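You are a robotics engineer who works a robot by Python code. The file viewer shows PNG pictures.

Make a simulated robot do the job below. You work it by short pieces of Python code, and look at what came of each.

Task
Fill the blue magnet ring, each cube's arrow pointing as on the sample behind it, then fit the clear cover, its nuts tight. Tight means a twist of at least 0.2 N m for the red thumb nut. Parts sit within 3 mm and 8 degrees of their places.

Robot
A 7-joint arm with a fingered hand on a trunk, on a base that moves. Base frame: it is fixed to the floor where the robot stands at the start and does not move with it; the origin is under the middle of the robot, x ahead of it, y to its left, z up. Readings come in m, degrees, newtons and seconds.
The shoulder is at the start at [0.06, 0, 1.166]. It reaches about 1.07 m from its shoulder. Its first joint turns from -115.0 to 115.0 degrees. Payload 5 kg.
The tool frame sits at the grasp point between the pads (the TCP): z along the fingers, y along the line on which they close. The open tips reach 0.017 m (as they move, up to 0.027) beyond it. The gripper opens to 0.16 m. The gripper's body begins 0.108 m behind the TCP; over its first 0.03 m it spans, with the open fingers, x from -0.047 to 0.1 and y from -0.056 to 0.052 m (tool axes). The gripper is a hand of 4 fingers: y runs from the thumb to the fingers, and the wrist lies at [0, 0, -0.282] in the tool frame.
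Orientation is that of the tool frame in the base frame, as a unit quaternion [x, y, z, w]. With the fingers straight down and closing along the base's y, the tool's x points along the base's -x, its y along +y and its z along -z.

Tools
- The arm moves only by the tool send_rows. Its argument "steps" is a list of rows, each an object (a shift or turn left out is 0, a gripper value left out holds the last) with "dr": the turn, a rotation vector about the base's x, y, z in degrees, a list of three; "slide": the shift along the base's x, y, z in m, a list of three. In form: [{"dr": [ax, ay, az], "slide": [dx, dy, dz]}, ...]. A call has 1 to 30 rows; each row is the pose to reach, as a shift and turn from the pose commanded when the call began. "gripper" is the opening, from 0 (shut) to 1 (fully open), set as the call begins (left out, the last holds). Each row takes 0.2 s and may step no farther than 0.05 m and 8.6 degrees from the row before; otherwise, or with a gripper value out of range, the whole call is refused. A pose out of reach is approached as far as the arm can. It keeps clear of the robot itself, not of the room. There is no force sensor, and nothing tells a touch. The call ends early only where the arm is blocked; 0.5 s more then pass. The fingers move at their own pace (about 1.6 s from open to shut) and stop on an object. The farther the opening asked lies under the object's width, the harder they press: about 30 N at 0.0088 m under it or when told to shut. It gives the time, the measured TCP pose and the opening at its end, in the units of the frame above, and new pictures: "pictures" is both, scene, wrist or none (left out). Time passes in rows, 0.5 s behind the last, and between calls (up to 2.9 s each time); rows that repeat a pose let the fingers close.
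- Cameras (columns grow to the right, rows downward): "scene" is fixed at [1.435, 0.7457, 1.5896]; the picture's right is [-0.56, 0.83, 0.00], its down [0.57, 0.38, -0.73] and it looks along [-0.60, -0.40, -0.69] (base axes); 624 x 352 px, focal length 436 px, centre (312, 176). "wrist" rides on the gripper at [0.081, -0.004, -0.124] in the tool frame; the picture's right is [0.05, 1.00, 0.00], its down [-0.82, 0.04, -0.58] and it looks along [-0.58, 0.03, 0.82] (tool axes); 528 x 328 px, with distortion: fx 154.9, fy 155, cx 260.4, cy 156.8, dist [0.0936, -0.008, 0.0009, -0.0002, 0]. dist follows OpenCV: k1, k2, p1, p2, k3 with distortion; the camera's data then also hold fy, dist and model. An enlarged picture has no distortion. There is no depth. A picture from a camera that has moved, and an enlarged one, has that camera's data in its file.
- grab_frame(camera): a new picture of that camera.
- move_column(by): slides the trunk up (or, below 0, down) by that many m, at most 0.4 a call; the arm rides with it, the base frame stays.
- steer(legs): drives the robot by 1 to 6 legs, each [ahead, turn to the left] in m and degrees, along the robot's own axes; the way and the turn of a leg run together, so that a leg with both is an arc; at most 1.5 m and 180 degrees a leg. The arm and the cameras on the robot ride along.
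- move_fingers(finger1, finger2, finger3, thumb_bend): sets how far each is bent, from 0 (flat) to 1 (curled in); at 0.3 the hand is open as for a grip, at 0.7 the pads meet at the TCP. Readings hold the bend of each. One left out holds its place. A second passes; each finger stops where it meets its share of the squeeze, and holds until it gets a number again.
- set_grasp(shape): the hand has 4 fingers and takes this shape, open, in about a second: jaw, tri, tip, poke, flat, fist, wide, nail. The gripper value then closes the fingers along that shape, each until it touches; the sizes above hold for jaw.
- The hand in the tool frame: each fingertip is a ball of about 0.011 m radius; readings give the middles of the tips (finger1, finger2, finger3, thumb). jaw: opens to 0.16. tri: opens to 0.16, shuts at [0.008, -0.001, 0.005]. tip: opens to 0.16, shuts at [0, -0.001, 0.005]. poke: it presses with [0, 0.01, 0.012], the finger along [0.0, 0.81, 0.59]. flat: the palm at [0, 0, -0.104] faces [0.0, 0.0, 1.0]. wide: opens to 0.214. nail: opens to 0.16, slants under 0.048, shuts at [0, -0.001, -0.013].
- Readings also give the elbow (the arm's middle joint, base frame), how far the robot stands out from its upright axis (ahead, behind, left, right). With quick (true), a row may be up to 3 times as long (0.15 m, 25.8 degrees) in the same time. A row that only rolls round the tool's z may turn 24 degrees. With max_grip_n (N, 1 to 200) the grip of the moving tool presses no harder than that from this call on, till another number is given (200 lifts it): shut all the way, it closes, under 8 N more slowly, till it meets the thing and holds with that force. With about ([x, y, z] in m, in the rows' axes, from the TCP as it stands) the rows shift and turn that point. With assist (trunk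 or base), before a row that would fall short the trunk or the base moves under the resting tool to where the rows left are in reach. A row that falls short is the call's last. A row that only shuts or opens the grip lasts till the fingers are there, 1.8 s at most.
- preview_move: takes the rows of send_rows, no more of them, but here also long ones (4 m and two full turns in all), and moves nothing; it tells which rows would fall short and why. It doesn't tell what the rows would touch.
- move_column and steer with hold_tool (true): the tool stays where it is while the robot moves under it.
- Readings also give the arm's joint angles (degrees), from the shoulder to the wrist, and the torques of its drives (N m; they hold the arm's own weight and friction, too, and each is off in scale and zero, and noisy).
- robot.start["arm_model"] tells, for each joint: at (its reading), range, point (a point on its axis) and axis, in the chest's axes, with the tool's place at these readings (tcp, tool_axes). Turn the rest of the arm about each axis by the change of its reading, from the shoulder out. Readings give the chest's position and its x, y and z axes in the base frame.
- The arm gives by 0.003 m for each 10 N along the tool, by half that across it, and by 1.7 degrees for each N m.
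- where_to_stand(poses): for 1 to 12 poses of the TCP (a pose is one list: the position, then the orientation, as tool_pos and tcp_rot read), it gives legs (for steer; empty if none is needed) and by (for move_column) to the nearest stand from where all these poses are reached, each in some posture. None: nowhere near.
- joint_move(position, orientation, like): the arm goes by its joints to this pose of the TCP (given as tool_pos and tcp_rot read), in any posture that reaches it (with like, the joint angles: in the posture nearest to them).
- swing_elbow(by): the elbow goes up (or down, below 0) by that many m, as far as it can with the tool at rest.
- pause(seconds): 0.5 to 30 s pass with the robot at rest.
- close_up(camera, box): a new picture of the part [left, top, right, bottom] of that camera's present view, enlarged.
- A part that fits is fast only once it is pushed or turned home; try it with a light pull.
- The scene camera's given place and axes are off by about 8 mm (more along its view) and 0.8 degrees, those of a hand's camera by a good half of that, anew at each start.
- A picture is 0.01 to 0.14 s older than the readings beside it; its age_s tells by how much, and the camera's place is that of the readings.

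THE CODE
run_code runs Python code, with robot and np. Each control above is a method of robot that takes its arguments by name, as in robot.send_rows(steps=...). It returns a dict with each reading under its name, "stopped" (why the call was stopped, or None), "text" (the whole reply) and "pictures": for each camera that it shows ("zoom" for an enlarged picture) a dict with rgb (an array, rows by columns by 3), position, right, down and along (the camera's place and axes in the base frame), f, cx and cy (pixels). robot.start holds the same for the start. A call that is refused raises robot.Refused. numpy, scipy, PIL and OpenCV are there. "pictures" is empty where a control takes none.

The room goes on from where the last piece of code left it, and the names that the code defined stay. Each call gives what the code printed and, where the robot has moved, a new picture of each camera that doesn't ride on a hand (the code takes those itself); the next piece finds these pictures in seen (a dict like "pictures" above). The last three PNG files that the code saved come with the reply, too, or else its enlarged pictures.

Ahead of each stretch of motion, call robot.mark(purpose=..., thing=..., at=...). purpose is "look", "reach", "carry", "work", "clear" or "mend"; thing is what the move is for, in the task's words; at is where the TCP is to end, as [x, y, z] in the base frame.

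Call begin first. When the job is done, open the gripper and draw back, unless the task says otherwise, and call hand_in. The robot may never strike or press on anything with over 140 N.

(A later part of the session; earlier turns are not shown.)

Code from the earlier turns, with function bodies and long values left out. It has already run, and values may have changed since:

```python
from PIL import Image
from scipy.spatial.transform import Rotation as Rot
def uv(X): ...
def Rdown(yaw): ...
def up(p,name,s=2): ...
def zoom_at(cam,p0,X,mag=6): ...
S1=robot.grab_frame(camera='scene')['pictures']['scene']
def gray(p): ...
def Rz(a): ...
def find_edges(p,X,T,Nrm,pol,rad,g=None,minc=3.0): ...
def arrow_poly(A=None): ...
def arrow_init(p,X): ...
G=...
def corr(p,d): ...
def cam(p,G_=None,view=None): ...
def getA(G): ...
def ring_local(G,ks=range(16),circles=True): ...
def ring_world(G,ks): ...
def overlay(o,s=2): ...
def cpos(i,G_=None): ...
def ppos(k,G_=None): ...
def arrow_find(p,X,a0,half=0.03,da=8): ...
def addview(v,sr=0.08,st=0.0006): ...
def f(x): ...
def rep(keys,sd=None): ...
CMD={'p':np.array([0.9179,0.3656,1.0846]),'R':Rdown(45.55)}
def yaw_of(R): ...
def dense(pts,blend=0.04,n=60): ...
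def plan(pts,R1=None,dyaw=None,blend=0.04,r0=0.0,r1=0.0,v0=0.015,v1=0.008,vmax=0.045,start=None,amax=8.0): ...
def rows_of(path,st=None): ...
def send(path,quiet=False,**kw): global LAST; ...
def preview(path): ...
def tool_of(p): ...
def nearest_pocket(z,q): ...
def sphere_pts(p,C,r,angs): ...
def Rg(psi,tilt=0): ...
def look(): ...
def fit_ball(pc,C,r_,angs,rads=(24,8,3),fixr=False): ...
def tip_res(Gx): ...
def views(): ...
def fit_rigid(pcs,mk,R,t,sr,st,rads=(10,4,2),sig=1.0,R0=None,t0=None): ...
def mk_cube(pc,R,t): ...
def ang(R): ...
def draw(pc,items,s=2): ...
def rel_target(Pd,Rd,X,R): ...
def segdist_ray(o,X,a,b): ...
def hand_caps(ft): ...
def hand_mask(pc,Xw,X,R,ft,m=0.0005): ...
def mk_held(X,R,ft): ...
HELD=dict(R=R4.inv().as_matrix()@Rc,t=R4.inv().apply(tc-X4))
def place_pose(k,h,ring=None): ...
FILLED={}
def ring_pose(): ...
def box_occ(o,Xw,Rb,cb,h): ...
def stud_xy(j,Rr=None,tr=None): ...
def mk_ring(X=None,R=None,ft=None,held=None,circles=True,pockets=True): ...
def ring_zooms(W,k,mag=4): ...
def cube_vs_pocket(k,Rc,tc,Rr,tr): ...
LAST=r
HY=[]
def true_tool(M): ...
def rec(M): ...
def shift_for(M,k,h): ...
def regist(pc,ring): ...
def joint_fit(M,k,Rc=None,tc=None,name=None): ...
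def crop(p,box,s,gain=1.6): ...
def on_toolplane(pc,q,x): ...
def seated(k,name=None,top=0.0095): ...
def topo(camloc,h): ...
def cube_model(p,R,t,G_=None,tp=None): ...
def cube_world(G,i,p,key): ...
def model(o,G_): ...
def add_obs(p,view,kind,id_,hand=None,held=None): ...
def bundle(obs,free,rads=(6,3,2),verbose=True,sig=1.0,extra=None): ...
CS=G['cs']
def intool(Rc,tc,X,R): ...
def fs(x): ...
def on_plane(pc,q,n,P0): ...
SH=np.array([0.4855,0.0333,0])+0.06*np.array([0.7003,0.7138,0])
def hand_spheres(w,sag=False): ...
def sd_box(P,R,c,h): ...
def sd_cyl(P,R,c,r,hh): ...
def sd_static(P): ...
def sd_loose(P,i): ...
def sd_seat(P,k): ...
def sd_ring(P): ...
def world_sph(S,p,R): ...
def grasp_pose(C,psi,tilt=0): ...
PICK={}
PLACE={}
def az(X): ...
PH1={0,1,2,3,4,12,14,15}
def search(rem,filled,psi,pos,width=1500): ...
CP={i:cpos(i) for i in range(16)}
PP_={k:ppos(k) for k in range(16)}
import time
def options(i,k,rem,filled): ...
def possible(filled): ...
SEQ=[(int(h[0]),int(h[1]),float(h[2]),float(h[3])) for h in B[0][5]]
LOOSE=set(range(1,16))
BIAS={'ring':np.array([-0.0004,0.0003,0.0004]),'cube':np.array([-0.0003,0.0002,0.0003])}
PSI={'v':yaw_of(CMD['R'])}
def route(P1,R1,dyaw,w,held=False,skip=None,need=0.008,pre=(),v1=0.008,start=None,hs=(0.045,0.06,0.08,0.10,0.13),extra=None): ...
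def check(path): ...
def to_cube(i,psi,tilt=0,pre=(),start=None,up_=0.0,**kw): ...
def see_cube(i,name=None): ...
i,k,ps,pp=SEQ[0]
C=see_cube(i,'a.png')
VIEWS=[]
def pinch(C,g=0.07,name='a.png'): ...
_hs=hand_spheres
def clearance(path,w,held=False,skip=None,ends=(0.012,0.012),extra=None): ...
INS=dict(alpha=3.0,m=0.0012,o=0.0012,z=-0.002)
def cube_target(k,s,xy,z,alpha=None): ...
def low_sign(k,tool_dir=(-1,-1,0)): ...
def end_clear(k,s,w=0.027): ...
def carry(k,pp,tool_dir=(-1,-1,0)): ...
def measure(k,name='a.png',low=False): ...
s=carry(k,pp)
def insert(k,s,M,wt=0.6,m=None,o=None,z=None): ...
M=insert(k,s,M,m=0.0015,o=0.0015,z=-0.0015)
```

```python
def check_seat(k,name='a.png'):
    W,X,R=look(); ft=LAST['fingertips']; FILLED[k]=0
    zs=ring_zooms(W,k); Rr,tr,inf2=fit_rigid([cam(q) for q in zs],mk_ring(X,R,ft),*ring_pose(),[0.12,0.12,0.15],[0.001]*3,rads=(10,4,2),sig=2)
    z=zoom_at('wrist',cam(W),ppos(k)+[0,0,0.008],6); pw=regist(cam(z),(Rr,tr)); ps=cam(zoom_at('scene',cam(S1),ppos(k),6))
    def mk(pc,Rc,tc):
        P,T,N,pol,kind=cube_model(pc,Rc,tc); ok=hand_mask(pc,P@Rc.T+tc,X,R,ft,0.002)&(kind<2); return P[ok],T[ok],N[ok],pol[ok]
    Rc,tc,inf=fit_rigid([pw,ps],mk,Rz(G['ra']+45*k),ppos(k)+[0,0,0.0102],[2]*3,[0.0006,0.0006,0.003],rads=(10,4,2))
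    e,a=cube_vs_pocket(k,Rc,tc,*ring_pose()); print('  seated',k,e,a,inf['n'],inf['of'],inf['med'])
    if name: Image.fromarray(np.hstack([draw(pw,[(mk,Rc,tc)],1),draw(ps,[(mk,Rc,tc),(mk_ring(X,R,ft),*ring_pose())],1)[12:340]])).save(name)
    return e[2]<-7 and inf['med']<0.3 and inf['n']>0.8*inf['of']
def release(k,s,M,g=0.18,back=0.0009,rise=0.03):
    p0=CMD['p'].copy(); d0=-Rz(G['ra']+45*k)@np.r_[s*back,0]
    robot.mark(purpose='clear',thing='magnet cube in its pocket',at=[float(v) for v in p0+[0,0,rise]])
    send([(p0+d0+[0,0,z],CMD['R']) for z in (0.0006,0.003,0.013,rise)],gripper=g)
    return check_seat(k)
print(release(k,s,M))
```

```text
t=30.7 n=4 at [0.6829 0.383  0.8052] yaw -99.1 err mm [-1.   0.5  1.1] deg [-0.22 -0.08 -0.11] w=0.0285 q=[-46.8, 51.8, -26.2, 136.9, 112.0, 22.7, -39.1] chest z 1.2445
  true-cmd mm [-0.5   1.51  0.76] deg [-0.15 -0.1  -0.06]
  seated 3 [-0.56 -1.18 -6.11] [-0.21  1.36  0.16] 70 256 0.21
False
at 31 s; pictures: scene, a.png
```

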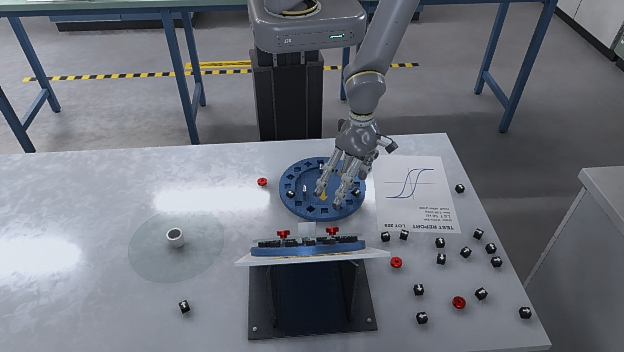

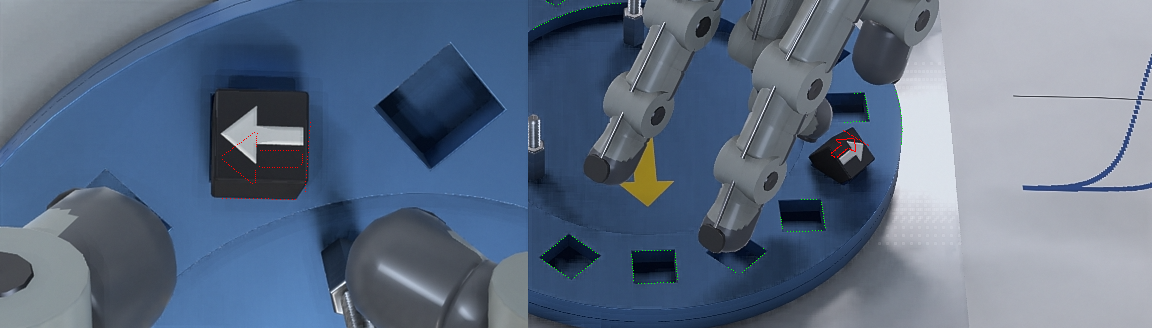

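```python
W,X,R=look(); ft=LAST['fingertips']
zs=ring_zooms(W,k); Rr,tr,inf2=fit_rigid([cam(q) for q in zs],mk_ring(X,R,ft),*ring_pose(),[0.12,0.12,0.15],[0.001]*3,rads=(10,4,2),sig=2); print(inf2)
z=zoom_at('wrist',cam(W),ppos(k)+[0,0,0.008],6); pw=regist(cam(z),(Rr,tr)); zh=zoom_at('scene',cam(S1),ppos(k),6); ps=cam(zh)
Image.fromarray(crop(z,(170,50,350,230),5,1.8)).save('a.png'); Image.fromarray(crop(zh,(252,116,372,216),9,2.2)).save('b.png')
```

```text
true-cmd mm [-0.5   1.51  0.76] deg [-0.15 -0.1  -0.06]
{'n': 510, 'of': 529, 'med': 0.15, 'sd': array([0.1 , 0.07, 0.05, 0.08, 0.1 , 0.15]), 'x': array([ 0.03,  0.02,  0.05, -0.82,  2.08,  0.47])}
at 31 s; pictures: a.png, b.png
```

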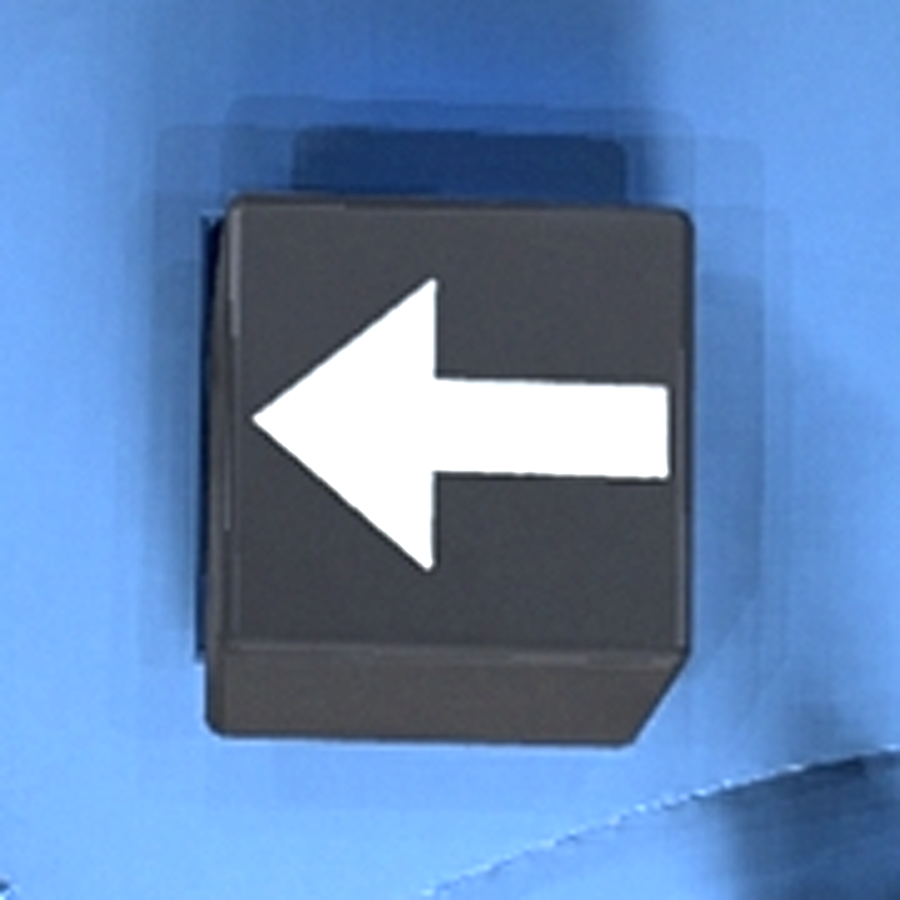

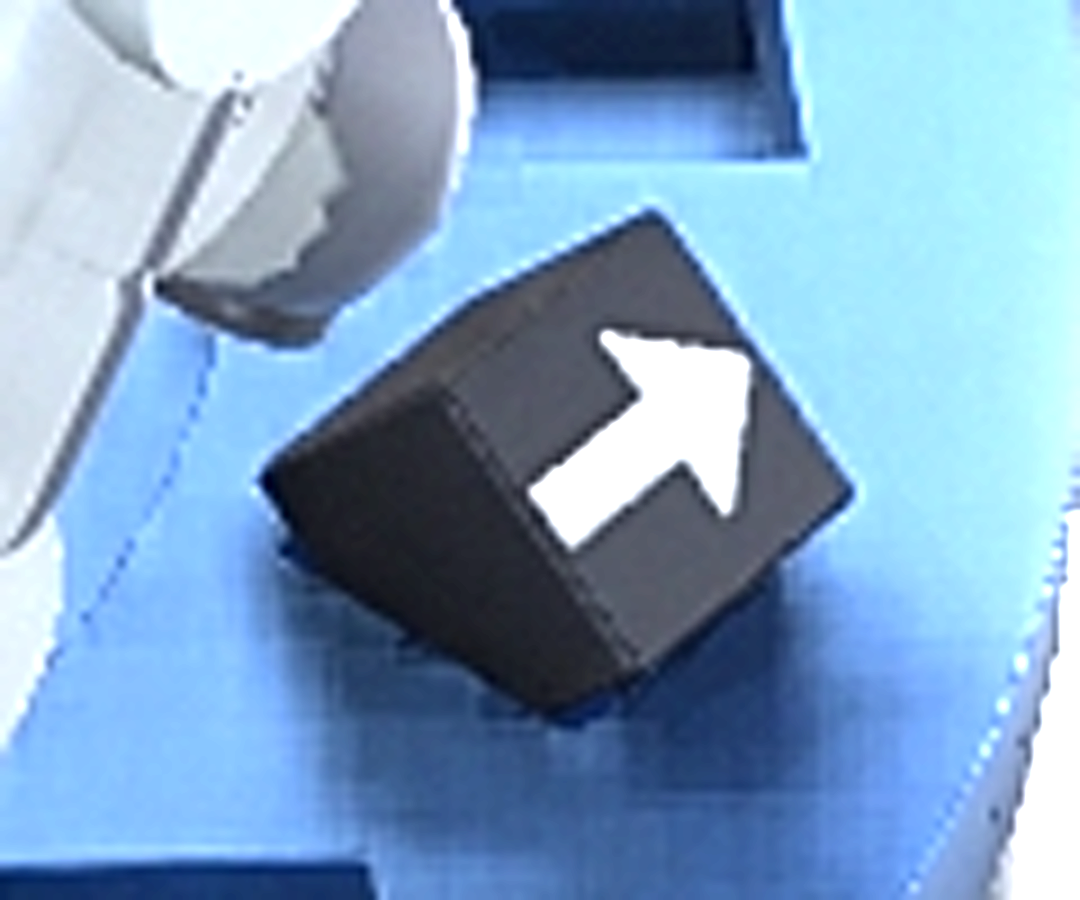

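```python
del FILLED[3]
Rp=Rz(G['ra']+45*k)
Rc=Rp@Rot.from_euler('x',40,degrees=True).as_matrix(); tc=ppos(k)+Rp@[0,-0.0062,0.0116]
def mk_above(X,R,ft):
    def mk(pc,Rc,tc):
        P,T,N,pol,kind=cube_model(pc,Rc,tc); Xw=P@Rc.T+tc; ok=hand_mask(pc,Xw,X,R,ft,0.002)&(Xw[:,2]>G['rz']+0.002); return P[ok],T[ok],N[ok],pol[ok]
    return mk
mk=mk_above(X,R,ft)
Rc,tc,inf=fit_rigid([pw,ps],mk,Rc,tc,[8]*3,[0.003]*3,rads=(14,8,4,2)); print(inf,cube_vs_pocket(k,Rc,tc,*ring_pose()))
h=CS/2
for nm,v in dict(A=[0,-h,-CS],B=[0,h,-CS],C=[0,h,0],D=[0,-h,0]).items(): print(nm,Rp.T@(tc+Rc@v-ppos(k))*1000)
Image.fromarray(np.hstack([draw(pw,[(mk,Rc,tc)],2)[:,200:900],draw(ps,[(mk,Rc,tc)],2)[24:680,300:950]])).save('a.png')
TIP=(Rc.copy(),tc.copy())
```

```text
{'n': 290, 'of': 324, 'med': 0.1, 'sd': array([0.19, 0.35, 0.23, 0.03, 0.04, 0.09]), 'x': array([ 2.5 , -0.32, -0.98,  0.04, -0.43, -0.05])} (array([ 0.11,  5.09, -2.63]), array([37.48, -0.4 , -0.92]))
A [-0.0082 -2.0026 -8.0624]
B [ 0.2185 12.1758  2.8106]
C [ 0.0117  1.3047 16.9908]
D [ -0.215  -12.8737   6.1178]
at 31 s; pictures: a.png
```

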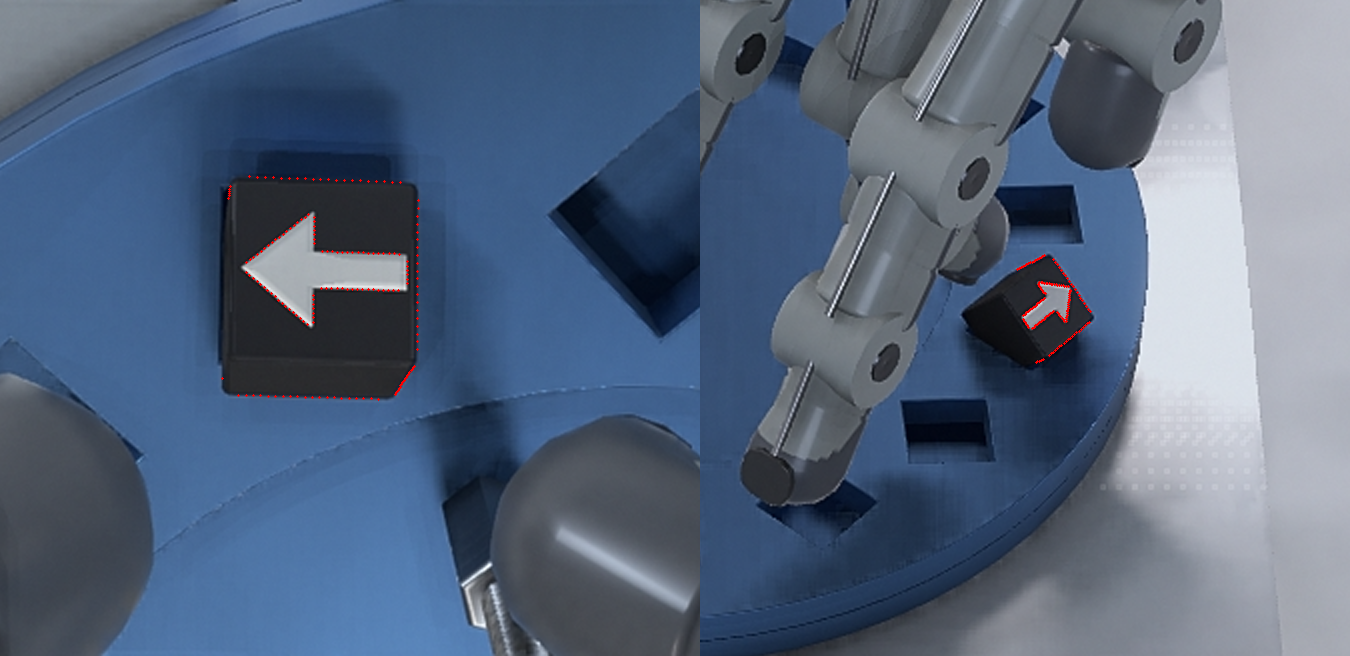

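```python
psi=G['ra']+45*k+90-360; print(psi,PSI)
def Rt_(psi,tilt,roll=0): return Rdown(psi)*Rot.from_euler('y',tilt,degrees=True)*Rot.from_euler('x',roll,degrees=True)
PINC=np.array([0,-0.0005,0.0043])
R1=Rt_(psi,-28); Pp=ppos(k)+Rp@[0,0.0010,0.0163]; P1=Pp-R1.apply(PINC)
b=np.array([0.0004,-0.0002,0.0004])
path=plan([P1-b+[0,0,0.012],P1-b],R1,blend=0.005,r1=0.006,v0=0.01,v1=0.004); print(len(path),clearance(path,0.029,ends=(0,0))); check(path)
robot.mark(purpose='mend',thing='cube tipped in its pocket',at=[float(v) for v in P1])
r=send(path); PSI['v']=psi
def ring_view(k):
    W,X,R=look(); ft=LAST['fingertips']; zs=ring_zooms(W,k)
    Rr,tr,inf2=fit_rigid([cam(q) for q in zs],mk_ring(X,R,ft,TIP),*ring_pose(),[0.12,0.12,0.15],[0.001]*3,rads=(10,4,2),sig=2); print('  ring',inf2)
    M=dict(X=X,R=R,ring=(Rr,tr),W=W,zs=zs); rec(M); return M
M=ring_view(k); Xt,Rt=true_tool(M)
print('pinch point in pocket frame',Rp.T@(Xt+Rt.apply(PINC)-ppos(k))*1000,r['fingertips'])
z=zoom_at('wrist',cam(M['W']),TIP[1],5); pw=regist(cam(z),M['ring'])
zh=zoom_at('scene',cam(S1),ppos(k),6)
Image.fromarray(draw(pw,[(mk_above(Xt,Rt,r['fingertips']),*TIP)])).save('a.png'); up(zh,'b.png')
```

```text
-98.81798539783125 {'v': np.float64(-99.0907974580483)}
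5 (0.0003, 'ring', 4)
t=32.5 n=5 at [0.6854 0.3875 0.7754] yaw -98.8 err mm [ 0.1 -0.3  0.1] deg [-0.13  0.21 -0.09] w=0.0294 q=[-55.1, 71.3, -37.2, 107.0, 29.4, 58.8, 27.7] chest z 1.2451
  true-cmd mm [0.21 0.41 1.  ] deg [-0.35  0.27 -0.02]
  ring {'n': 812, 'of': 812, 'med': 0.16, 'sd': array([0.03, 0.04, 0.05, 0.07, 0.17, 0.08]), 'x': array([-0.03, -0.01,  0.02, -0.66,  0.3 ,  1.16])}
  track err [ 0.91  0.11 -0.11 -0.32  0.28 -0.04]
pinch point in pocket frame [-0.4401  0.6347 15.8003] [[0.0306, 0.1228, -0.0133], [0.0006, 0.0243, 0.005], [-0.03, 0.1252, -0.0151], [-0.001, -0.0269, 0.0035]]
at 32 s; pictures: scene, a.png, b.png
```

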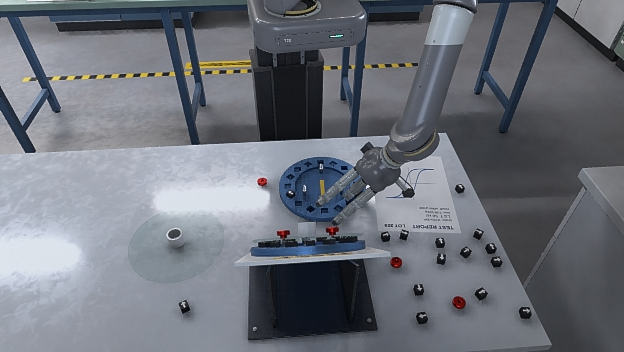

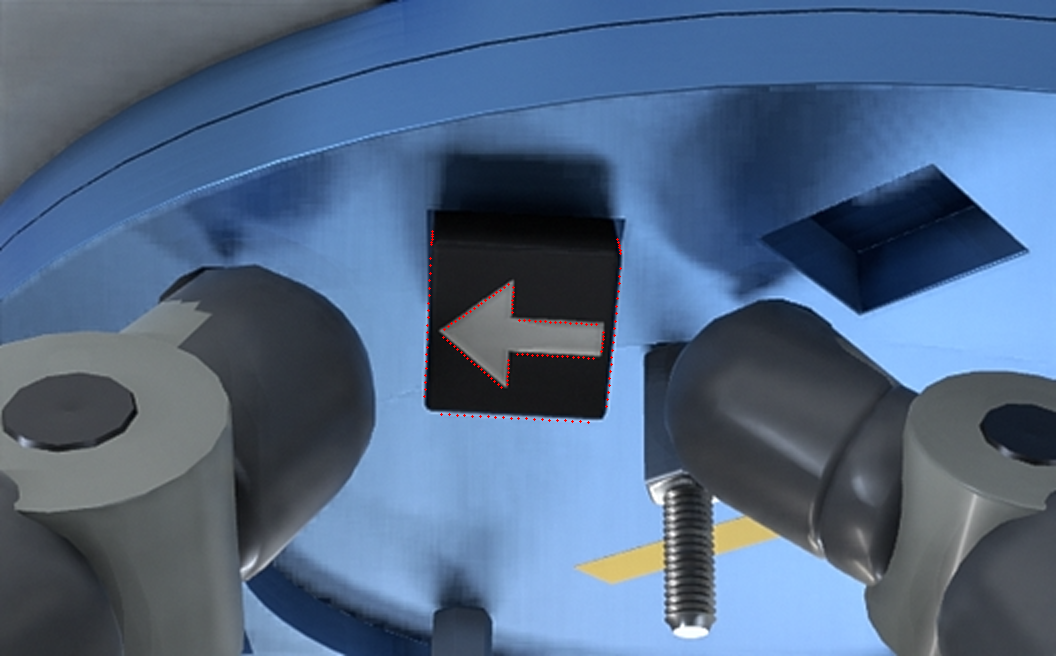

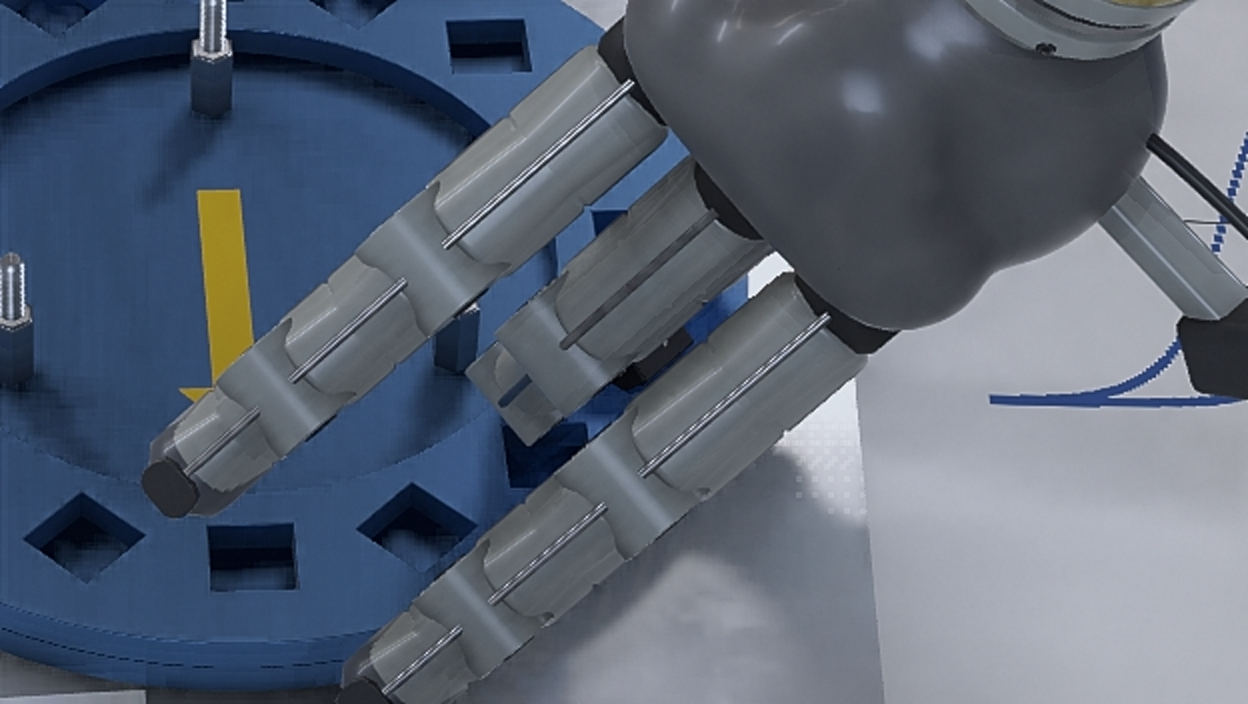

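```python
HELD.update(R=Rt.inv().as_matrix()@TIP[0],t=Rt.inv().apply(TIP[1]-Xt))
r=send([(CMD['p'],CMD['R'])],gripper=0.0,max_grip_n=14); print(r['fingertips'])
def measure_tip(k,name='a.png'):
    W,X,R=look(); ft=LAST['fingertips']; Rc=R.as_matrix()@HELD['R']; tc=X+R.apply(HELD['t']); zs=ring_zooms(W,k)
    Rr,tr,inf2=fit_rigid([cam(q) for q in zs],mk_ring(X,R,ft,(Rc,tc)),*ring_pose(),[0.12,0.12,0.15],[0.001]*3,rads=(10,4,2),sig=2)
    M=dict(X=X,R=R,ring=(Rr,tr),W=W,zs=zs); rec(M); M['err']=HY[-1][3]; Xt,Rt=true_tool(M)
    Rc=Rt.as_matrix()@HELD['R']; tc=Xt+Rt.apply(HELD['t'])
    z=zoom_at('wrist',cam(W),tc-Rc[:,2]*0.008,6); pw=regist(cam(z),M['ring']); ps=cam(zoom_at('scene',cam(S1),tc,6))
    def mk(pc,Rc,tc):
        P,T,N,pol,kind=cube_model(pc,Rc,tc); Xw=P@Rc.T+tc; ok=hand_mask(pc,Xw,Xt,Rt,ft,0.0005 if pc is pw else 0.003)&(Xw[:,2]>G['rz']+0.002); return P[ok],T[ok],N[ok],pol[ok]
    Rc,tc,inf=fit_rigid([pw,ps],mk,Rc,tc,[5]*3,[0.001]*3,rads=(14,6,3,2)); print('  ',inf,cube_vs_pocket(k,Rc,tc,*ring_pose()))
    Rp=Rz(G['ra']+45*k); h=CS/2
    print('  ',{nm:np.round(Rp.T@(tc+Rc@v-ppos(k))*1000,1) for nm,v in dict(A=[0,-h,-CS],B=[0,h,-CS],C=[0,h,0]).items()})
    Image.fromarray(np.hstack([draw(pw,[(mk,Rc,tc)],2)[:,130:930],draw(ps,[(mk,Rc,tc)],2)[24:680,300:950]])).save(name)
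    HELD.update(R=Rt.inv().as_matrix()@Rc,t=Rt.inv().apply(tc-Xt)); M['cube']=(Rc,tc); M['e'],M['a']=cube_vs_pocket(k,Rc,tc,*ring_pose())
    return M
M=measure_tip(k)
```

```text
t=34.0 n=1 at [0.6854 0.3875 0.7754] yaw -98.8 err mm [-0.1  2.  -0.1] deg [-0.23  0.32 -0.04] w=0.0131 q=[-55.0, 71.1, -37.2, 107.1, 29.5, 58.7, 27.6] chest z 1.2449
[[0.0299, 0.1113, -0.0033], [-0.0007, 0.0162, 0.0065], [-0.0298, 0.1141, -0.0062], [-0.0004, -0.0198, 0.0039]]
  true-cmd mm [0.33 1.65 0.31] deg [-0.15  0.48  0.02]
  track err [ 0.5   0.73  0.24 -0.14  0.45 -0.03]
   {'n': 133, 'of': 133, 'med': 0.09, 'sd': array([0.6 , 0.53, 0.88, 0.05, 0.33, 0.19]), 'x': array([ 0.25, -2.66,  0.9 , -0.39, -0.35, -0.15])} (array([ 0.2 ,  4.73, -2.55]), array([36.65,  2.19, -0.81]))
   {'A': array([-0. , -2.4, -7.9]), 'B': array([ 0.4, 11.9,  2.8]), 'C': array([ 1. ,  1.2, 17.1])}
at 34 s; pictures: scene, a.png
```

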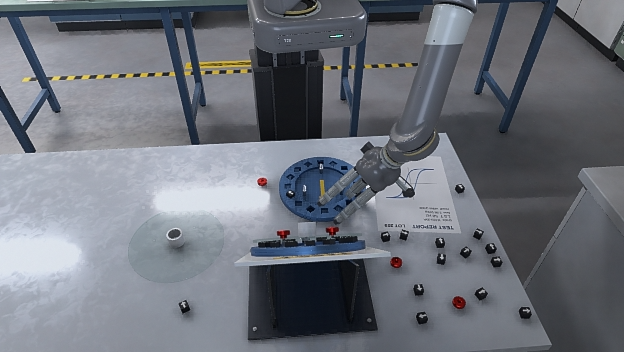

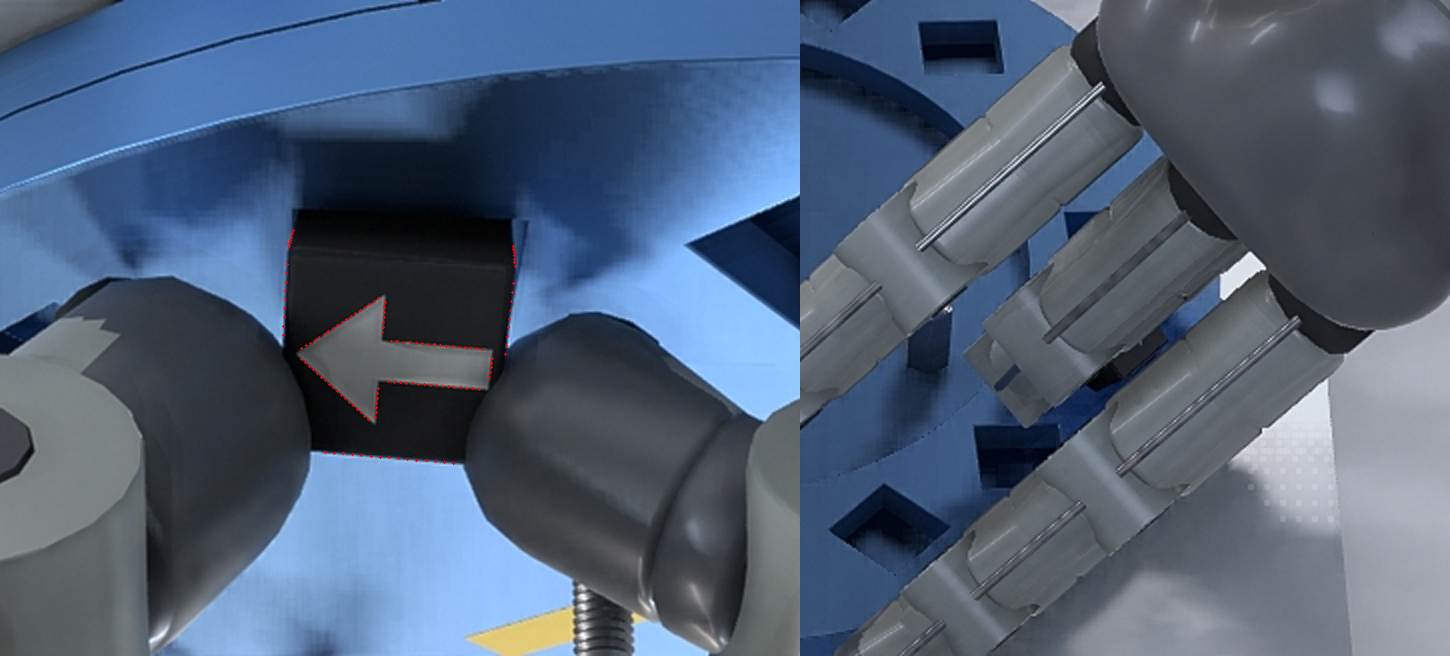

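```python
def pose_C(k,th,cy,cz,roll=0.0,cx=0.0):
    Rp=Rz(G['ra']+45*k); Rc=Rp@Rot.from_euler('y',roll,degrees=True).as_matrix()@Rot.from_euler('x',th,degrees=True).as_matrix()
    tc=ppos(k)+Rp@(np.array([cx,cy,cz])/1000)-Rc@[0,CS/2,0]; R=Rc@HELD['R'].T
    return tc-R@HELD['t'],Rot.from_matrix(R)
b=np.array([0.0005,0.0002,0.0003]); path=[]
for th_,cy,cz,ro in [(33,1.4,18.0,1.5),(26,2.4,18.4,1),(18.5,4.0,18.4,0.5),(11,5.9,18.2,0),(4,7.7,17.7,0)]:
    P,R=pose_C(k,th_,cy,cz,ro,cx=ro*0.3); path.append((P-b,R))
print(clearance(path,0.014,ends=(0,0))); check(path)
r=send(path); print(r['fingertips'])
HELD_prev=dict(HELD); M=measure_tip(k)
```

```text
(0.0004, 'ring', 0)
t=35.9 n=5 at [0.6852 0.3795 0.7772] yaw -97.3 err mm [-0.1 -1.   0.2] deg [ 0.18  0.21 -0.23] w=0.0132 q=[-33.2, 54.5, -18.3, 134.3, 114.4, 24.9, -52.3] chest z 1.2447
[[0.0293, 0.1028, 0.0021], [-0.0007, 0.0162, 0.0065], [-0.0297, 0.0945, 0.0031], [-0.0001, -0.019, 0.0041]]
  true-cmd mm [ 0.67 -0.07 -0.48] deg [ 0.1   0.31 -0.17]
  track err [ 0.52 -0.86 -0.03  0.1   0.29 -0.11]
   {'n': 208, 'of': 219, 'med': 0.17, 'sd': array([0.47, 0.38, 0.34, 0.03, 0.07, 0.13]), 'x': array([0.72, 0.43, 0.31, 0.24, 0.26, 0.24])} (array([-0.11,  0.56, -0.83]), array([ 3.31, -0.83,  0.23]))
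   {'A': array([-0.1, -8.4, -1.3]), 'B': array([-0.2,  9.5, -0.3]), 'C': array([-0.4,  8.4, 17.5])}
at 36 s; pictures: scene, a.png
```

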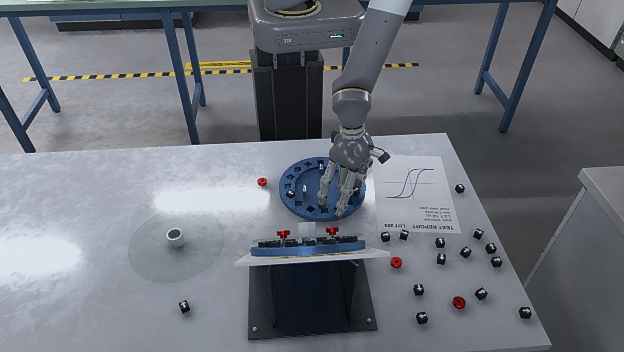

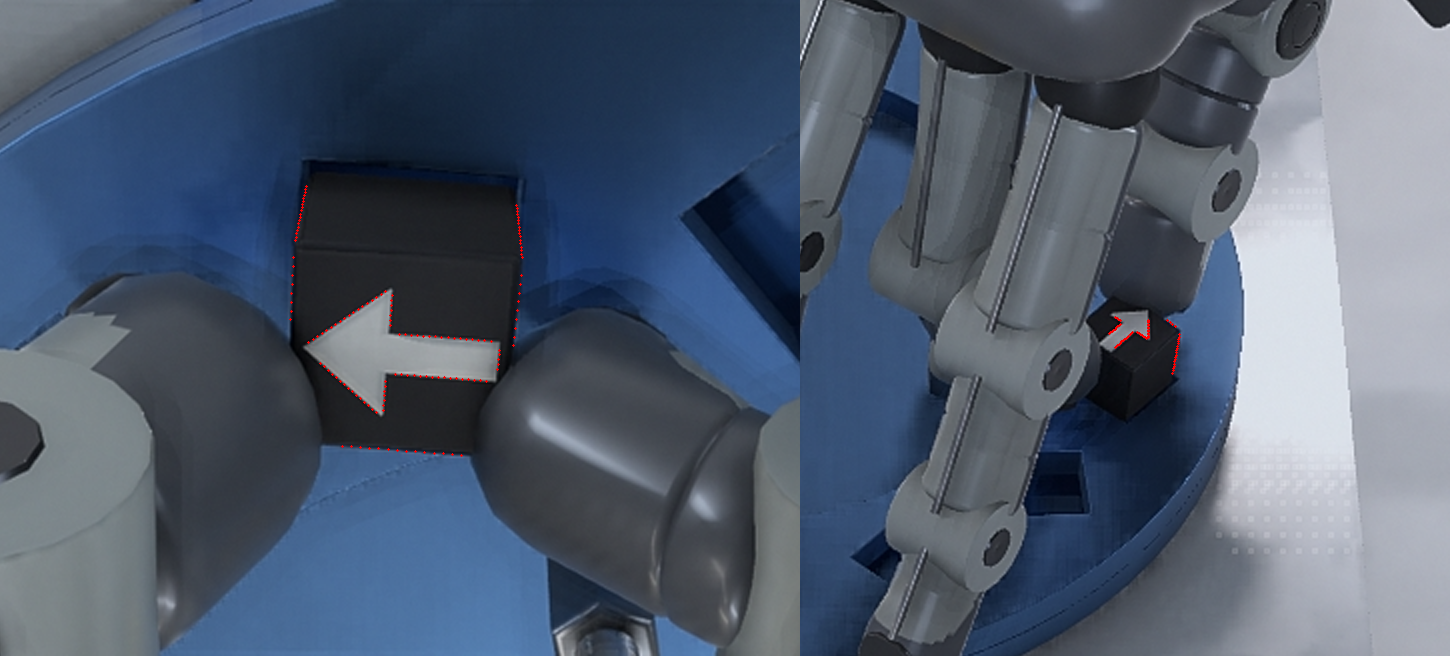

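```python
b=0.5*b+0.5*M['err'][:3]/1000; path=[]
for th_,cy,cz in [(2.5,7.2,17.2),(1.0,7.4,15.8)]:
    P,R=pose_C(k,th_,cy,cz,0); path.append((P-b,R))
r=send(path); print(r['fingertips']); M=measure_tip(k)
```

```text
t=36.8 n=2 at [0.6849 0.3799 0.7754] yaw -97.6 err mm [-0.4 -0.9 -0.1] deg [-0.03  0.   -0.14] w=0.0131 q=[-37.0, 56.1, -21.3, 135.8, 119.8, 30.3, -58.1] chest z 1.2447
[[0.0303, 0.1071, -0.0012], [-0.0007, 0.0162, 0.0065], [-0.0302, 0.0947, 0.0054], [0.0003, -0.0194, 0.0039]]
  true-cmd mm [-1.86 -0.33  0.36] deg [-0.05 -0.02 -0.11]
  track err [ 0.31 -0.94  0.09 -0.07 -0.02 -0.07]
   {'n': 212, 'of': 220, 'med': 0.16, 'sd': array([0.51, 0.49, 0.36, 0.03, 0.06, 0.13]), 'x': array([-1.11, -0.49,  0.43, -0.28,  0.01, -0.64])} (array([ 0.15, -0.22, -2.92]), array([2.08, 0.69, 0.36]))
   {'A': array([ 0.2, -9.1, -3.2]), 'B': array([ 0.1,  8.7, -2.6]), 'C': array([ 0.3,  8.1, 15.3])}
at 37 s; pictures: scene, a.png
```

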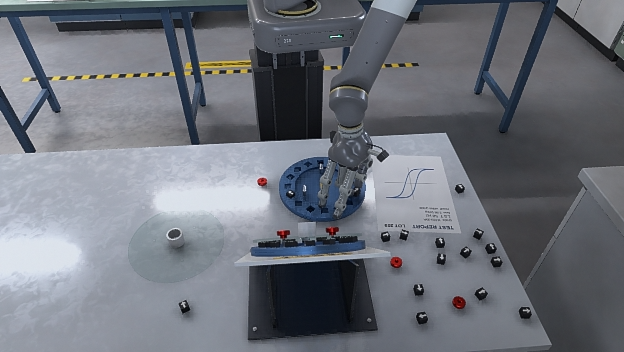

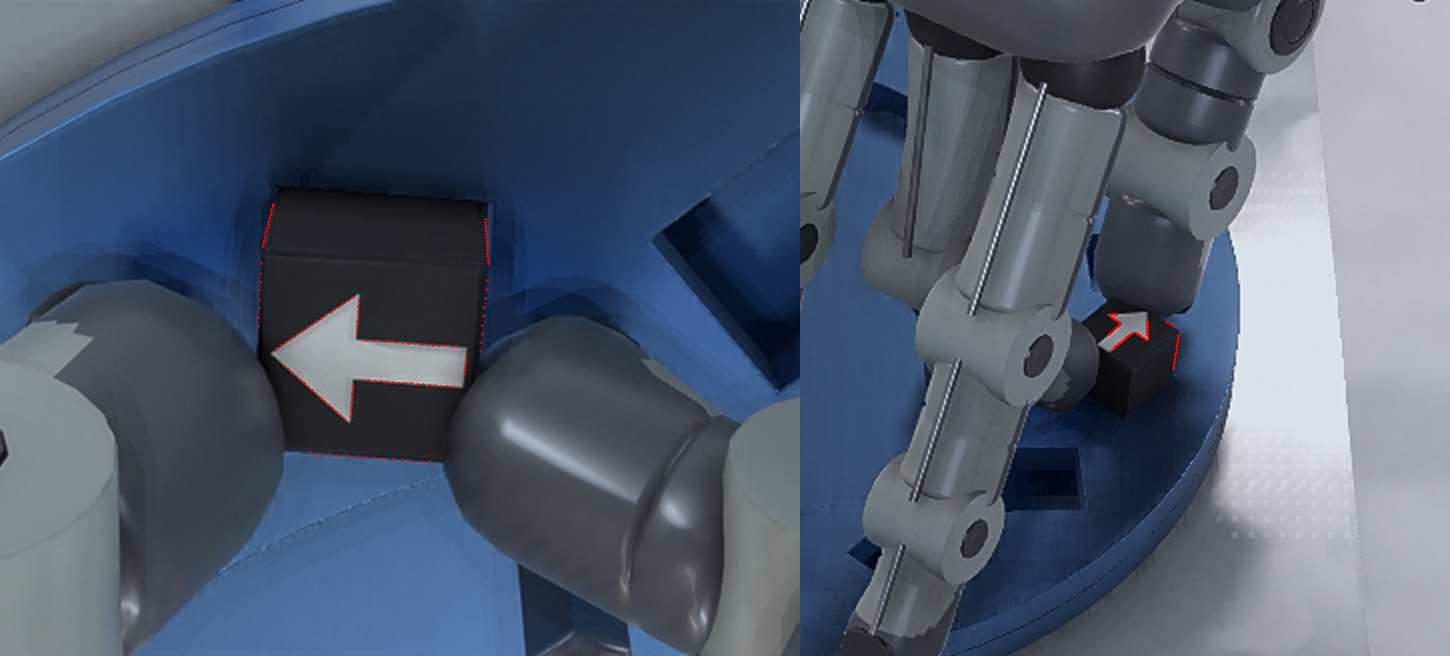

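```python
def release(k,g=0.18):
    robot.mark(purpose='clear',thing='magnet cube in its pocket',at=[float(v) for v in CMD['p']])
    r=send([(CMD['p'],CMD['R'])],gripper=g,max_grip_n=200); print('  tips',r['fingertips'])
    return check_seat(k)
print(release(k))
```

```text
t=38.3 n=1 at [0.6849 0.3799 0.7754] yaw -97.6 err mm [-0.7 -0.6 -0.3] deg [-0.01  0.32 -0.12] w=0.0302 q=[-36.7, 56.1, -21.2, 135.8, 119.5, 30.5, -58.1] chest z 1.2447
  tips [[0.0304, 0.1244, -0.0139], [0.0005, 0.0251, 0.0054], [-0.0302, 0.1237, -0.0144], [0.0002, -0.0267, 0.0038]]
  true-cmd mm [ 0.18  0.05 -0.5 ] deg [ 0.03  0.14 -0.12]
  seated 3 [-0.4   0.28 -7.51] [-0.26 -0.19 -0.19] 252 260 0.12
True
at 38 s; pictures: scene, a.png
```

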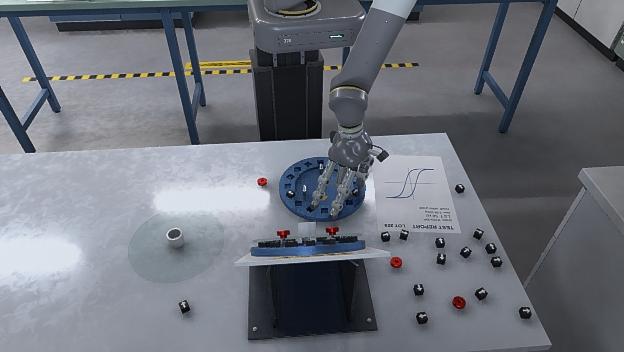

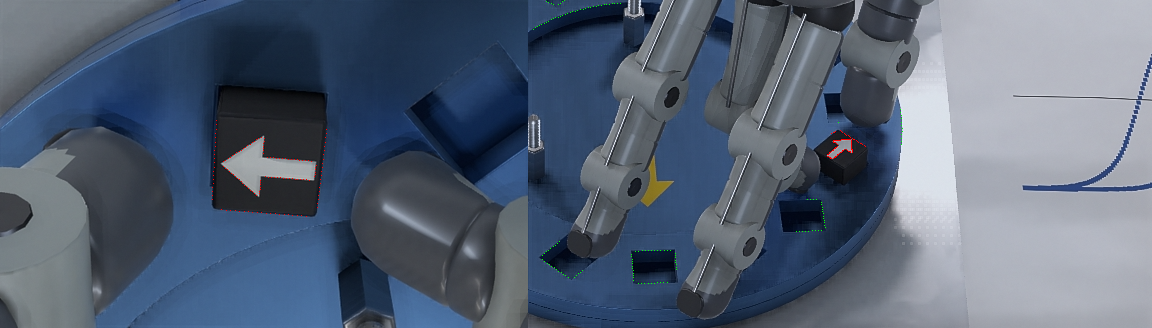

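```python
ROLL=-2.0; TOPZ=0.0058
def both(w): return np.r_[_hs(w),_hs(0.014,True)]
def tables():
    So=both(0.030); Sr=both(0.028)
    for i in LOOSE:
        for n in range(4):
            psi=G[f'a{i}']+90*n; P,r_=world_sph(So,*grasp_pose(cpos(i),psi)); st=min([(v-r_).min() for v in sd_static(P).values()]+[(sd_ring(P)-r_).min()])
            PICK[i,n]=(st,{j:(sd_loose(P,j)-r_).min() for j in LOOSE if j!=i})
    for k in set(range(16))-set(FILLED):
        for n in range(4):
            psi=G['ra']+45*k+90*n; R=Rg(psi)*Rot.from_euler('x',-1.5,degrees=True)*Rot.from_euler('y',3,degrees=True); p=ppos(k)+[0,0,CS-0.002]-R.apply([0,0,TOPZ-0.0005])
            P,r_=world_sph(Sr,p,R); st=min([(v-r_).min() for v in sd_static(P).values()])
            PLACE[k,n]=(st,{j:(sd_seat(P,j)-r_).min() for j in range(16) if j!=k})
tables()
rem=set(LOOSE); fl=set(FILLED)
for i,k,ps,pp in SEQ[1:]:
    n=int(round((ps-G[f'a{i}'])/90))%4
    print(i,k,ps,pp,'pick',round(PICK[i,n][0]*1000,1),round(min([PICK[i,n][1][j] for j in rem if j!=i]+[1])*1000,1),'place',round(PLACE[k,n][0]*1000,1),round(min(PLACE[k,n][1][j] for j in fl)*1000,1)); rem.discard(i); fl.add(k)
```

```text
8 12 -138.2 -143.8 pick 77.0 -2.5 place 10.9 14.0
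1 14 -206.0 -143.8 pick 35.5 440.0 place 19.7 8.0
12 4 -30.6 36.2 pick 34.6 17.9 place 8.6 13.9
15 2 31.8 36.2 pick 65.5 102.9 place 20.9 8.0
13 0 37.9 36.2 pick 6.5 33.8 place 45.3 18.9
14 15 45.5 81.2 pick -0.0 79.1 place -3.6 8.0
9 1 41.6 -8.8 pick 94.8 22.4 place 11.7 6.1
6 8 19.9 36.2 pick 47.1 17.3 place 23.9 45.6
4 9 101.0 81.2 pick 29.2 15.9 place 32.7 1.0
10 10 -19.5 -53.8 pick 69.5 15.2 place 1.6 3.9
7 7 -94.7 -188.8 pick 69.0 18.6 place 32.7 0.9
2 6 -125.1 -53.8 pick 128.3 97.6 place 1.2 6.1
3 11 -41.3 -8.8 pick 13.6 81.3 place 14.8 8.0
5 5 37.6 81.2 pick 65.4 1000 place 19.3 6.1
at 38 s; pictures: none, as the robot has not moved
```

```python
TAUS=(0,-12,12)
def tables():
    So=both(0.030); Sr=both(0.028); PICK.clear(); PLACE.clear()
    for tau in TAUS+(-25,25):
        for i in LOOSE:
            for n in range(4):
                psi=G[f'a{i}']+90*n; p,R=grasp_pose(cpos(i),psi,tau); P,r_=world_sph(So,p,R); st=min([(v-r_).min() for v in sd_static(P).values()]+[(sd_ring(P)-r_).min()]+[(P[:,2]-r_-G['zt'])[np.abs(So[:,1])>0.07].min()+0.003])
                PICK[i,n,tau]=(st,{j:(sd_loose(P,j)-r_).min() for j in LOOSE if j!=i},p+R.apply([0,0,-0.282]))
        for k in set(range(16))-set(FILLED):
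            for n in range(4):
                psi=G['ra']+45*k+90*n; R=Rg(psi,tau)*Rot.from_euler('x',-1.5,degrees=True)*Rot.from_euler('y',3,degrees=True); p=ppos(k)+[0,0,CS-0.002]-R.apply([0,0,TOPZ-0.0005])
                P,r_=world_sph(Sr,p,R); st=min([(v-r_).min() for v in sd_static(P).values()]+[(sd_ring(P)-r_)[np.abs(Sr[:,1])>0.07].min()+0.003])
                PLACE[k,n,tau]=(st,{j:(sd_seat(P,j)-r_).min() for j in range(16) if j!=k},p+R.apply([0,0,-0.282]))
ZCH=(1.245,1.345)
def okplace(k,n,tau,filled):
    st2,o2,w=PLACE[k,n,tau]; S_=SH+[0,0,ZCH[k not in PH1]]
    return st2>=0.004 and all(o2[j]>=(0.0008 if k in(7,9) else 0.003) for j in filled) and np.linalg.norm(w+[0,0,0.04]-S_)>0.30
def options(i,k,rem,filled):
    out=[]; dl=(G['ra']+45*k-G[f'a{i}']+180)%360-180; S_=SH+[0,0,ZCH[k not in PH1]]
    for tau in (TAUS if i!=15 else (-25,25)):
      for n in range(4):
        st,oth,w=PICK[i,n,tau]
        if np.linalg.norm(w-S_)>(0.772 if i!=15 else 0.778) or st<0.004 or any(oth[j]<0.003 for j in rem if j!=i) or not okplace(k,n,tau,filled): continue
        for m in (-720,-360,0):
            ps=G[f'a{i}']%360+90*n+m
            if not -255<ps-az(cpos(i))<42: continue
            for d_ in (dl,dl-360*np.sign(dl)):
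                if (-258 if k==7 else -240)<ps+d_-az(ppos(k))<58 and abs(d_)<200: out.append((tau,ps,ps+d_,min(st,0.012),min(PLACE[k,n,tau][0],0.012)))
    return out
def possible(filled):
    return all(any(okplace(k,n,tau,filled) and any((-258 if k==7 else -240)<G['ra']+45*k+90*n+m-az(ppos(k))<58 for m in range(-1440,1,360)) for n in range(4) for tau in TAUS) for k in range(16) if k not in filled)
def search(rem,filled,psi,pos,width=1500):
    beam=[(0,frozenset(rem),frozenset(filled),psi,pos,[])]; cache={}; pc_={}
    for step in range(len(rem)):
        nx={}
        for c,rem_,fl,ps0,p0,hist in beam:
            left=PH1-fl
            for k in (left or set(range(16))-fl):
                f2=fl|{k}
                if f2 not in pc_: pc_[f2]=possible(f2)
                if not pc_[f2]: continue
                for i in rem_:
                    if len({15,12,14,9}&rem_-{i})>len(left-{k}): continue
                    key=(i,k,rem_,fl)
                    if key not in cache: cache[key]=options(i,k,rem_,fl)
                    for tau,a,b,s1,s2 in cache[key]:
                        t1=max(np.linalg.norm(CP[i]-p0)/0.045,abs(a-ps0)/8)+abs(a-ps0)/30; t2=max(np.linalg.norm(CP[i]-PP_[k])/0.045,abs(b-a)/8)+abs(b-a)/30
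                        c2=c+t1+t2+(0.024-s1-s2)*300+(5 if tau and i!=15 else 0); kk=(rem_-{i},f2,k,round(b))
                        if kk not in nx or nx[kk][0]>c2: nx[kk]=(c2,rem_-{i},f2,b,PP_[k],hist+[(int(i),int(k),round(float(a),1),round(float(b),1),tau,round(s1*1000),round(s2*1000))])
        beam=sorted(nx.values(),key=lambda b:b[0]+sum(np.linalg.norm(CP[i]-PP_[0])/0.045*2 for i in b[1]))[:width]
        if not beam: print('dead at',step); break
    return beam
tables(); t_=time.time()
B=search(LOOSE,set(FILLED),PSI['v'],CMD['p'],width=2500); print(time.time()-t_)
for b in B[:3]: print(round(b[0]),b[5])
```

```text
dead at 12
52.77746248245239
at 38 s; pictures: none, as the robot has not moved
```

```python
for k in range(5,12):
    print(k,[(round((G['ra']+45*k+90*n+270)%360-270),tau,round(PLACE[k,n,tau][0]*1000,1),round(np.linalg.norm(PLACE[k,n,tau][2]+[0,0,0.04]-SH-[0,0,1.345]),3),{j:round(float(d)*1000,1) for j,d in PLACE[k,n,tau][1].items() if d<0.003}) for n in range(4) for tau in TAUS if PLACE[k,n,tau][0]>0.0])
for i in sorted(LOOSE): print(i,[round(float(np.linalg.norm(PICK[i,0,0][2]-SH-[0,0,z])),3) for z in ZCH])
```

```text
5 [(-99, 0, np.float64(15.7), np.float64(0.364), {}), (-99, -12, np.float64(13.8), np.float64(0.411), {}), (-99, 12, np.float64(10.6), np.float64(0.331), {}), (-9, 0, np.float64(33.8), np.float64(0.367), {4: 1.0, 6: -7.0}), (-9, -12, np.float64(38.5), np.float64(0.362), {4: 1.1, 6: -5.8}), (-9, 12, np.float64(29.5), np.float64(0.389), {4: 0.8, 6: -7.3}), (81, 0, np.float64(19.3), np.float64(0.392), {}), (81, -12, np.float64(22.5), np.float64(0.351), {}), (81, 12, np.float64(16.1), np.float64(0.443), {}), (-189, 0, np.float64(16.2), np.float64(0.389), {4: -1.7, 6: -2.9}), (-189, -12, np.float64(9.9), np.float64(0.401), {4: -1.8, 6: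 -4.3, 8: 0.6}), (-189, 12, np.float64(17.9), np.float64(0.393), {4: -1.9, 6: -3.0})]
6 [(-54, 0, np.float64(1.2), np.float64(0.334), {5: 0.9}), (-54, -12, np.float64(1.0), np.float64(0.363), {3: 0.6, 5: 0.8}), (-54, 12, np.float64(2.3), np.float64(0.325), {5: 0.5}), (36, 0, np.float64(12.0), np.float64(0.353), {7: -1.7}), (36, -12, np.float64(13.9), np.float64(0.321), {7: -1.8}), (36, 12, np.float64(10.3), np.float64(0.399), {7: -1.9}), (-234, 0, np.float64(35.3), np.float64(0.367), {5: -1.9}), (-234, -12, np.float64(32.7), np.float64(0.349), {5: -1.8}), (-234, 12, np.float64(38.1), np.float64(0.401), {5: -1.9}), (-144, 0, np.float64(12.9), np.float64(0.349), {7: 1.0}), (-144, -12, np.float64(12.0), np.float64(0.387), {7: 1.1}), (-144, 12, np.float64(10.6), np.float64(0.327), {7: 0.8, 9: -2.6})]
7 [(-9, 0, np.float64(17.1), np.float64(0.319), {6: -3.7, 8: -1.9}), (-9, -12, np.float64(20.3), np.float64(0.314), {6: -3.0, 8: -1.8}), (-9, 12, np.float64(10.6), np.float64(0.345), {4: -2.6, 6: -4.6, 8: -1.9}), (-189, 0, np.float64(32.7), np.float64(0.336), {6: -6.1, 8: 0.9}), (-189, -12, np.float64(31.2), np.float64(0.351), {6: -8.0, 8: 0.8}), (-189, 12, np.float64(32.8), np.float64(0.341), {6: -5.9, 8: 0.5})]
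8 [(36, 0, np.float64(17.5), np.float64(0.319), {7: -2.9, 9: -6.1}), (36, -12, np.float64(23.7), np.float64(0.289), {7: -4.3, 9: -8.0}), (36, 12, np.float64(11.0), np.float64(0.364), {7: -3.0, 9: -5.9}), (-144, 0, np.float64(20.6), np.float64(0.309), {7: -7.0, 9: -3.7}), (-144, -12, np.float64(14.1), np.float64(0.347), {7: -5.8, 9: -3.0}), (-144, 12, np.float64(24.2), np.float64(0.291), {7: -7.3, 9: -4.6})]
9 [(81, 0, np.float64(32.7), np.float64(0.325), {8: 1.0, 10: -7.0}), (81, -12, np.float64(32.9), np.float64(0.301), {8: 1.1, 10: -5.8}), (81, 12, np.float64(29.5), np.float64(0.367), {8: 0.8, 10: -7.3}), (-99, 0, np.float64(20.0), np.float64(0.298), {8: -1.7, 10: -2.9}), (-99, -12, np.float64(13.8), np.float64(0.333), {8: -1.8, 10: -4.3, 12: 0.6}), (-99, 12, np.float64(14.8), np.float64(0.284), {8: -1.9, 10: -3.0})]
10 [(-234, 0, np.float64(33.9), np.float64(0.334), {11: -1.7}), (-234, -12, np.float64(36.6), np.float64(0.339), {11: -1.8}), (-234, 12, np.float64(31.2), np.float64(0.349), {11: -1.9}), (-144, 0, np.float64(13.0), np.float64(0.314), {9: -1.9}), (-144, -12, np.float64(9.4), np.float64(0.356), {9: -1.8}), (-144, 12, np.float64(14.8), np.float64(0.289), {9: -1.9}), (-54, 0, np.float64(1.6), np.float64(0.312), {11: 1.0}), (-54, -12, np.float64(2.0), np.float64(0.317), {11: 1.1}), (-54, 12, np.float64(1.6), np.float64(0.327), {11: 0.8, 13: -2.6}), (36, 0, np.float64(12.4), np.float64(0.333), {9: 0.9}), (36, -12, np.float64(13.5), np.float64(0.299), {7: 0.6, 9: 0.8}), (36, 12, np.float64(10.6), np.float64(0.381), {9: 0.5})]
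11 [(-189, 0, np.float64(21.0), np.float64(0.344), {}), (-189, -12, np.float64(17.8), np.float64(0.379), {}), (-189, 12, np.float64(23.8), np.float64(0.327), {}), (-99, 0, np.float64(27.9), np.float64(0.328), {10: -6.1, 12: 0.9}), (-99, -12, np.float64(31.2), np.float64(0.36), {10: -8.0, 12: 0.8}), (-99, 12, np.float64(23.7), np.float64(0.315), {10: -5.9, 12: 0.5}), (-9, 0, np.float64(14.8), np.float64(0.344), {}), (-9, -12, np.float64(13.8), np.float64(0.316), {}), (-9, 12, np.float64(10.6), np.float64(0.387), {}), (81, 0, np.float64(13.4), np.float64(0.36), {10: -3.7, 12: -1.9}), (81, -12, np.float64(19.1), np.float64(0.338), {10: -3.0, 12: -1.8}), (81, 12, np.float64(7.2), np.float64(0.397), {8: -2.6, 10: -4.6, 12: -1.9})]
1 [0.697, 0.732]
2 [0.579, 0.62]
3 [0.551, 0.594]
4 [0.564, 0.607]
5 [0.629, 0.668]
6 [0.649, 0.687]
7 [0.671, 0.707]
8 [0.718, 0.752]
9 [0.747, 0.78]
10 [0.688, 0.723]
12 [0.776, 0.808]
13 [0.688, 0.724]
14 [0.74, 0.773]
15 [0.857, 0.885]
at 38 s; pictures: none, as the robot has not moved
```

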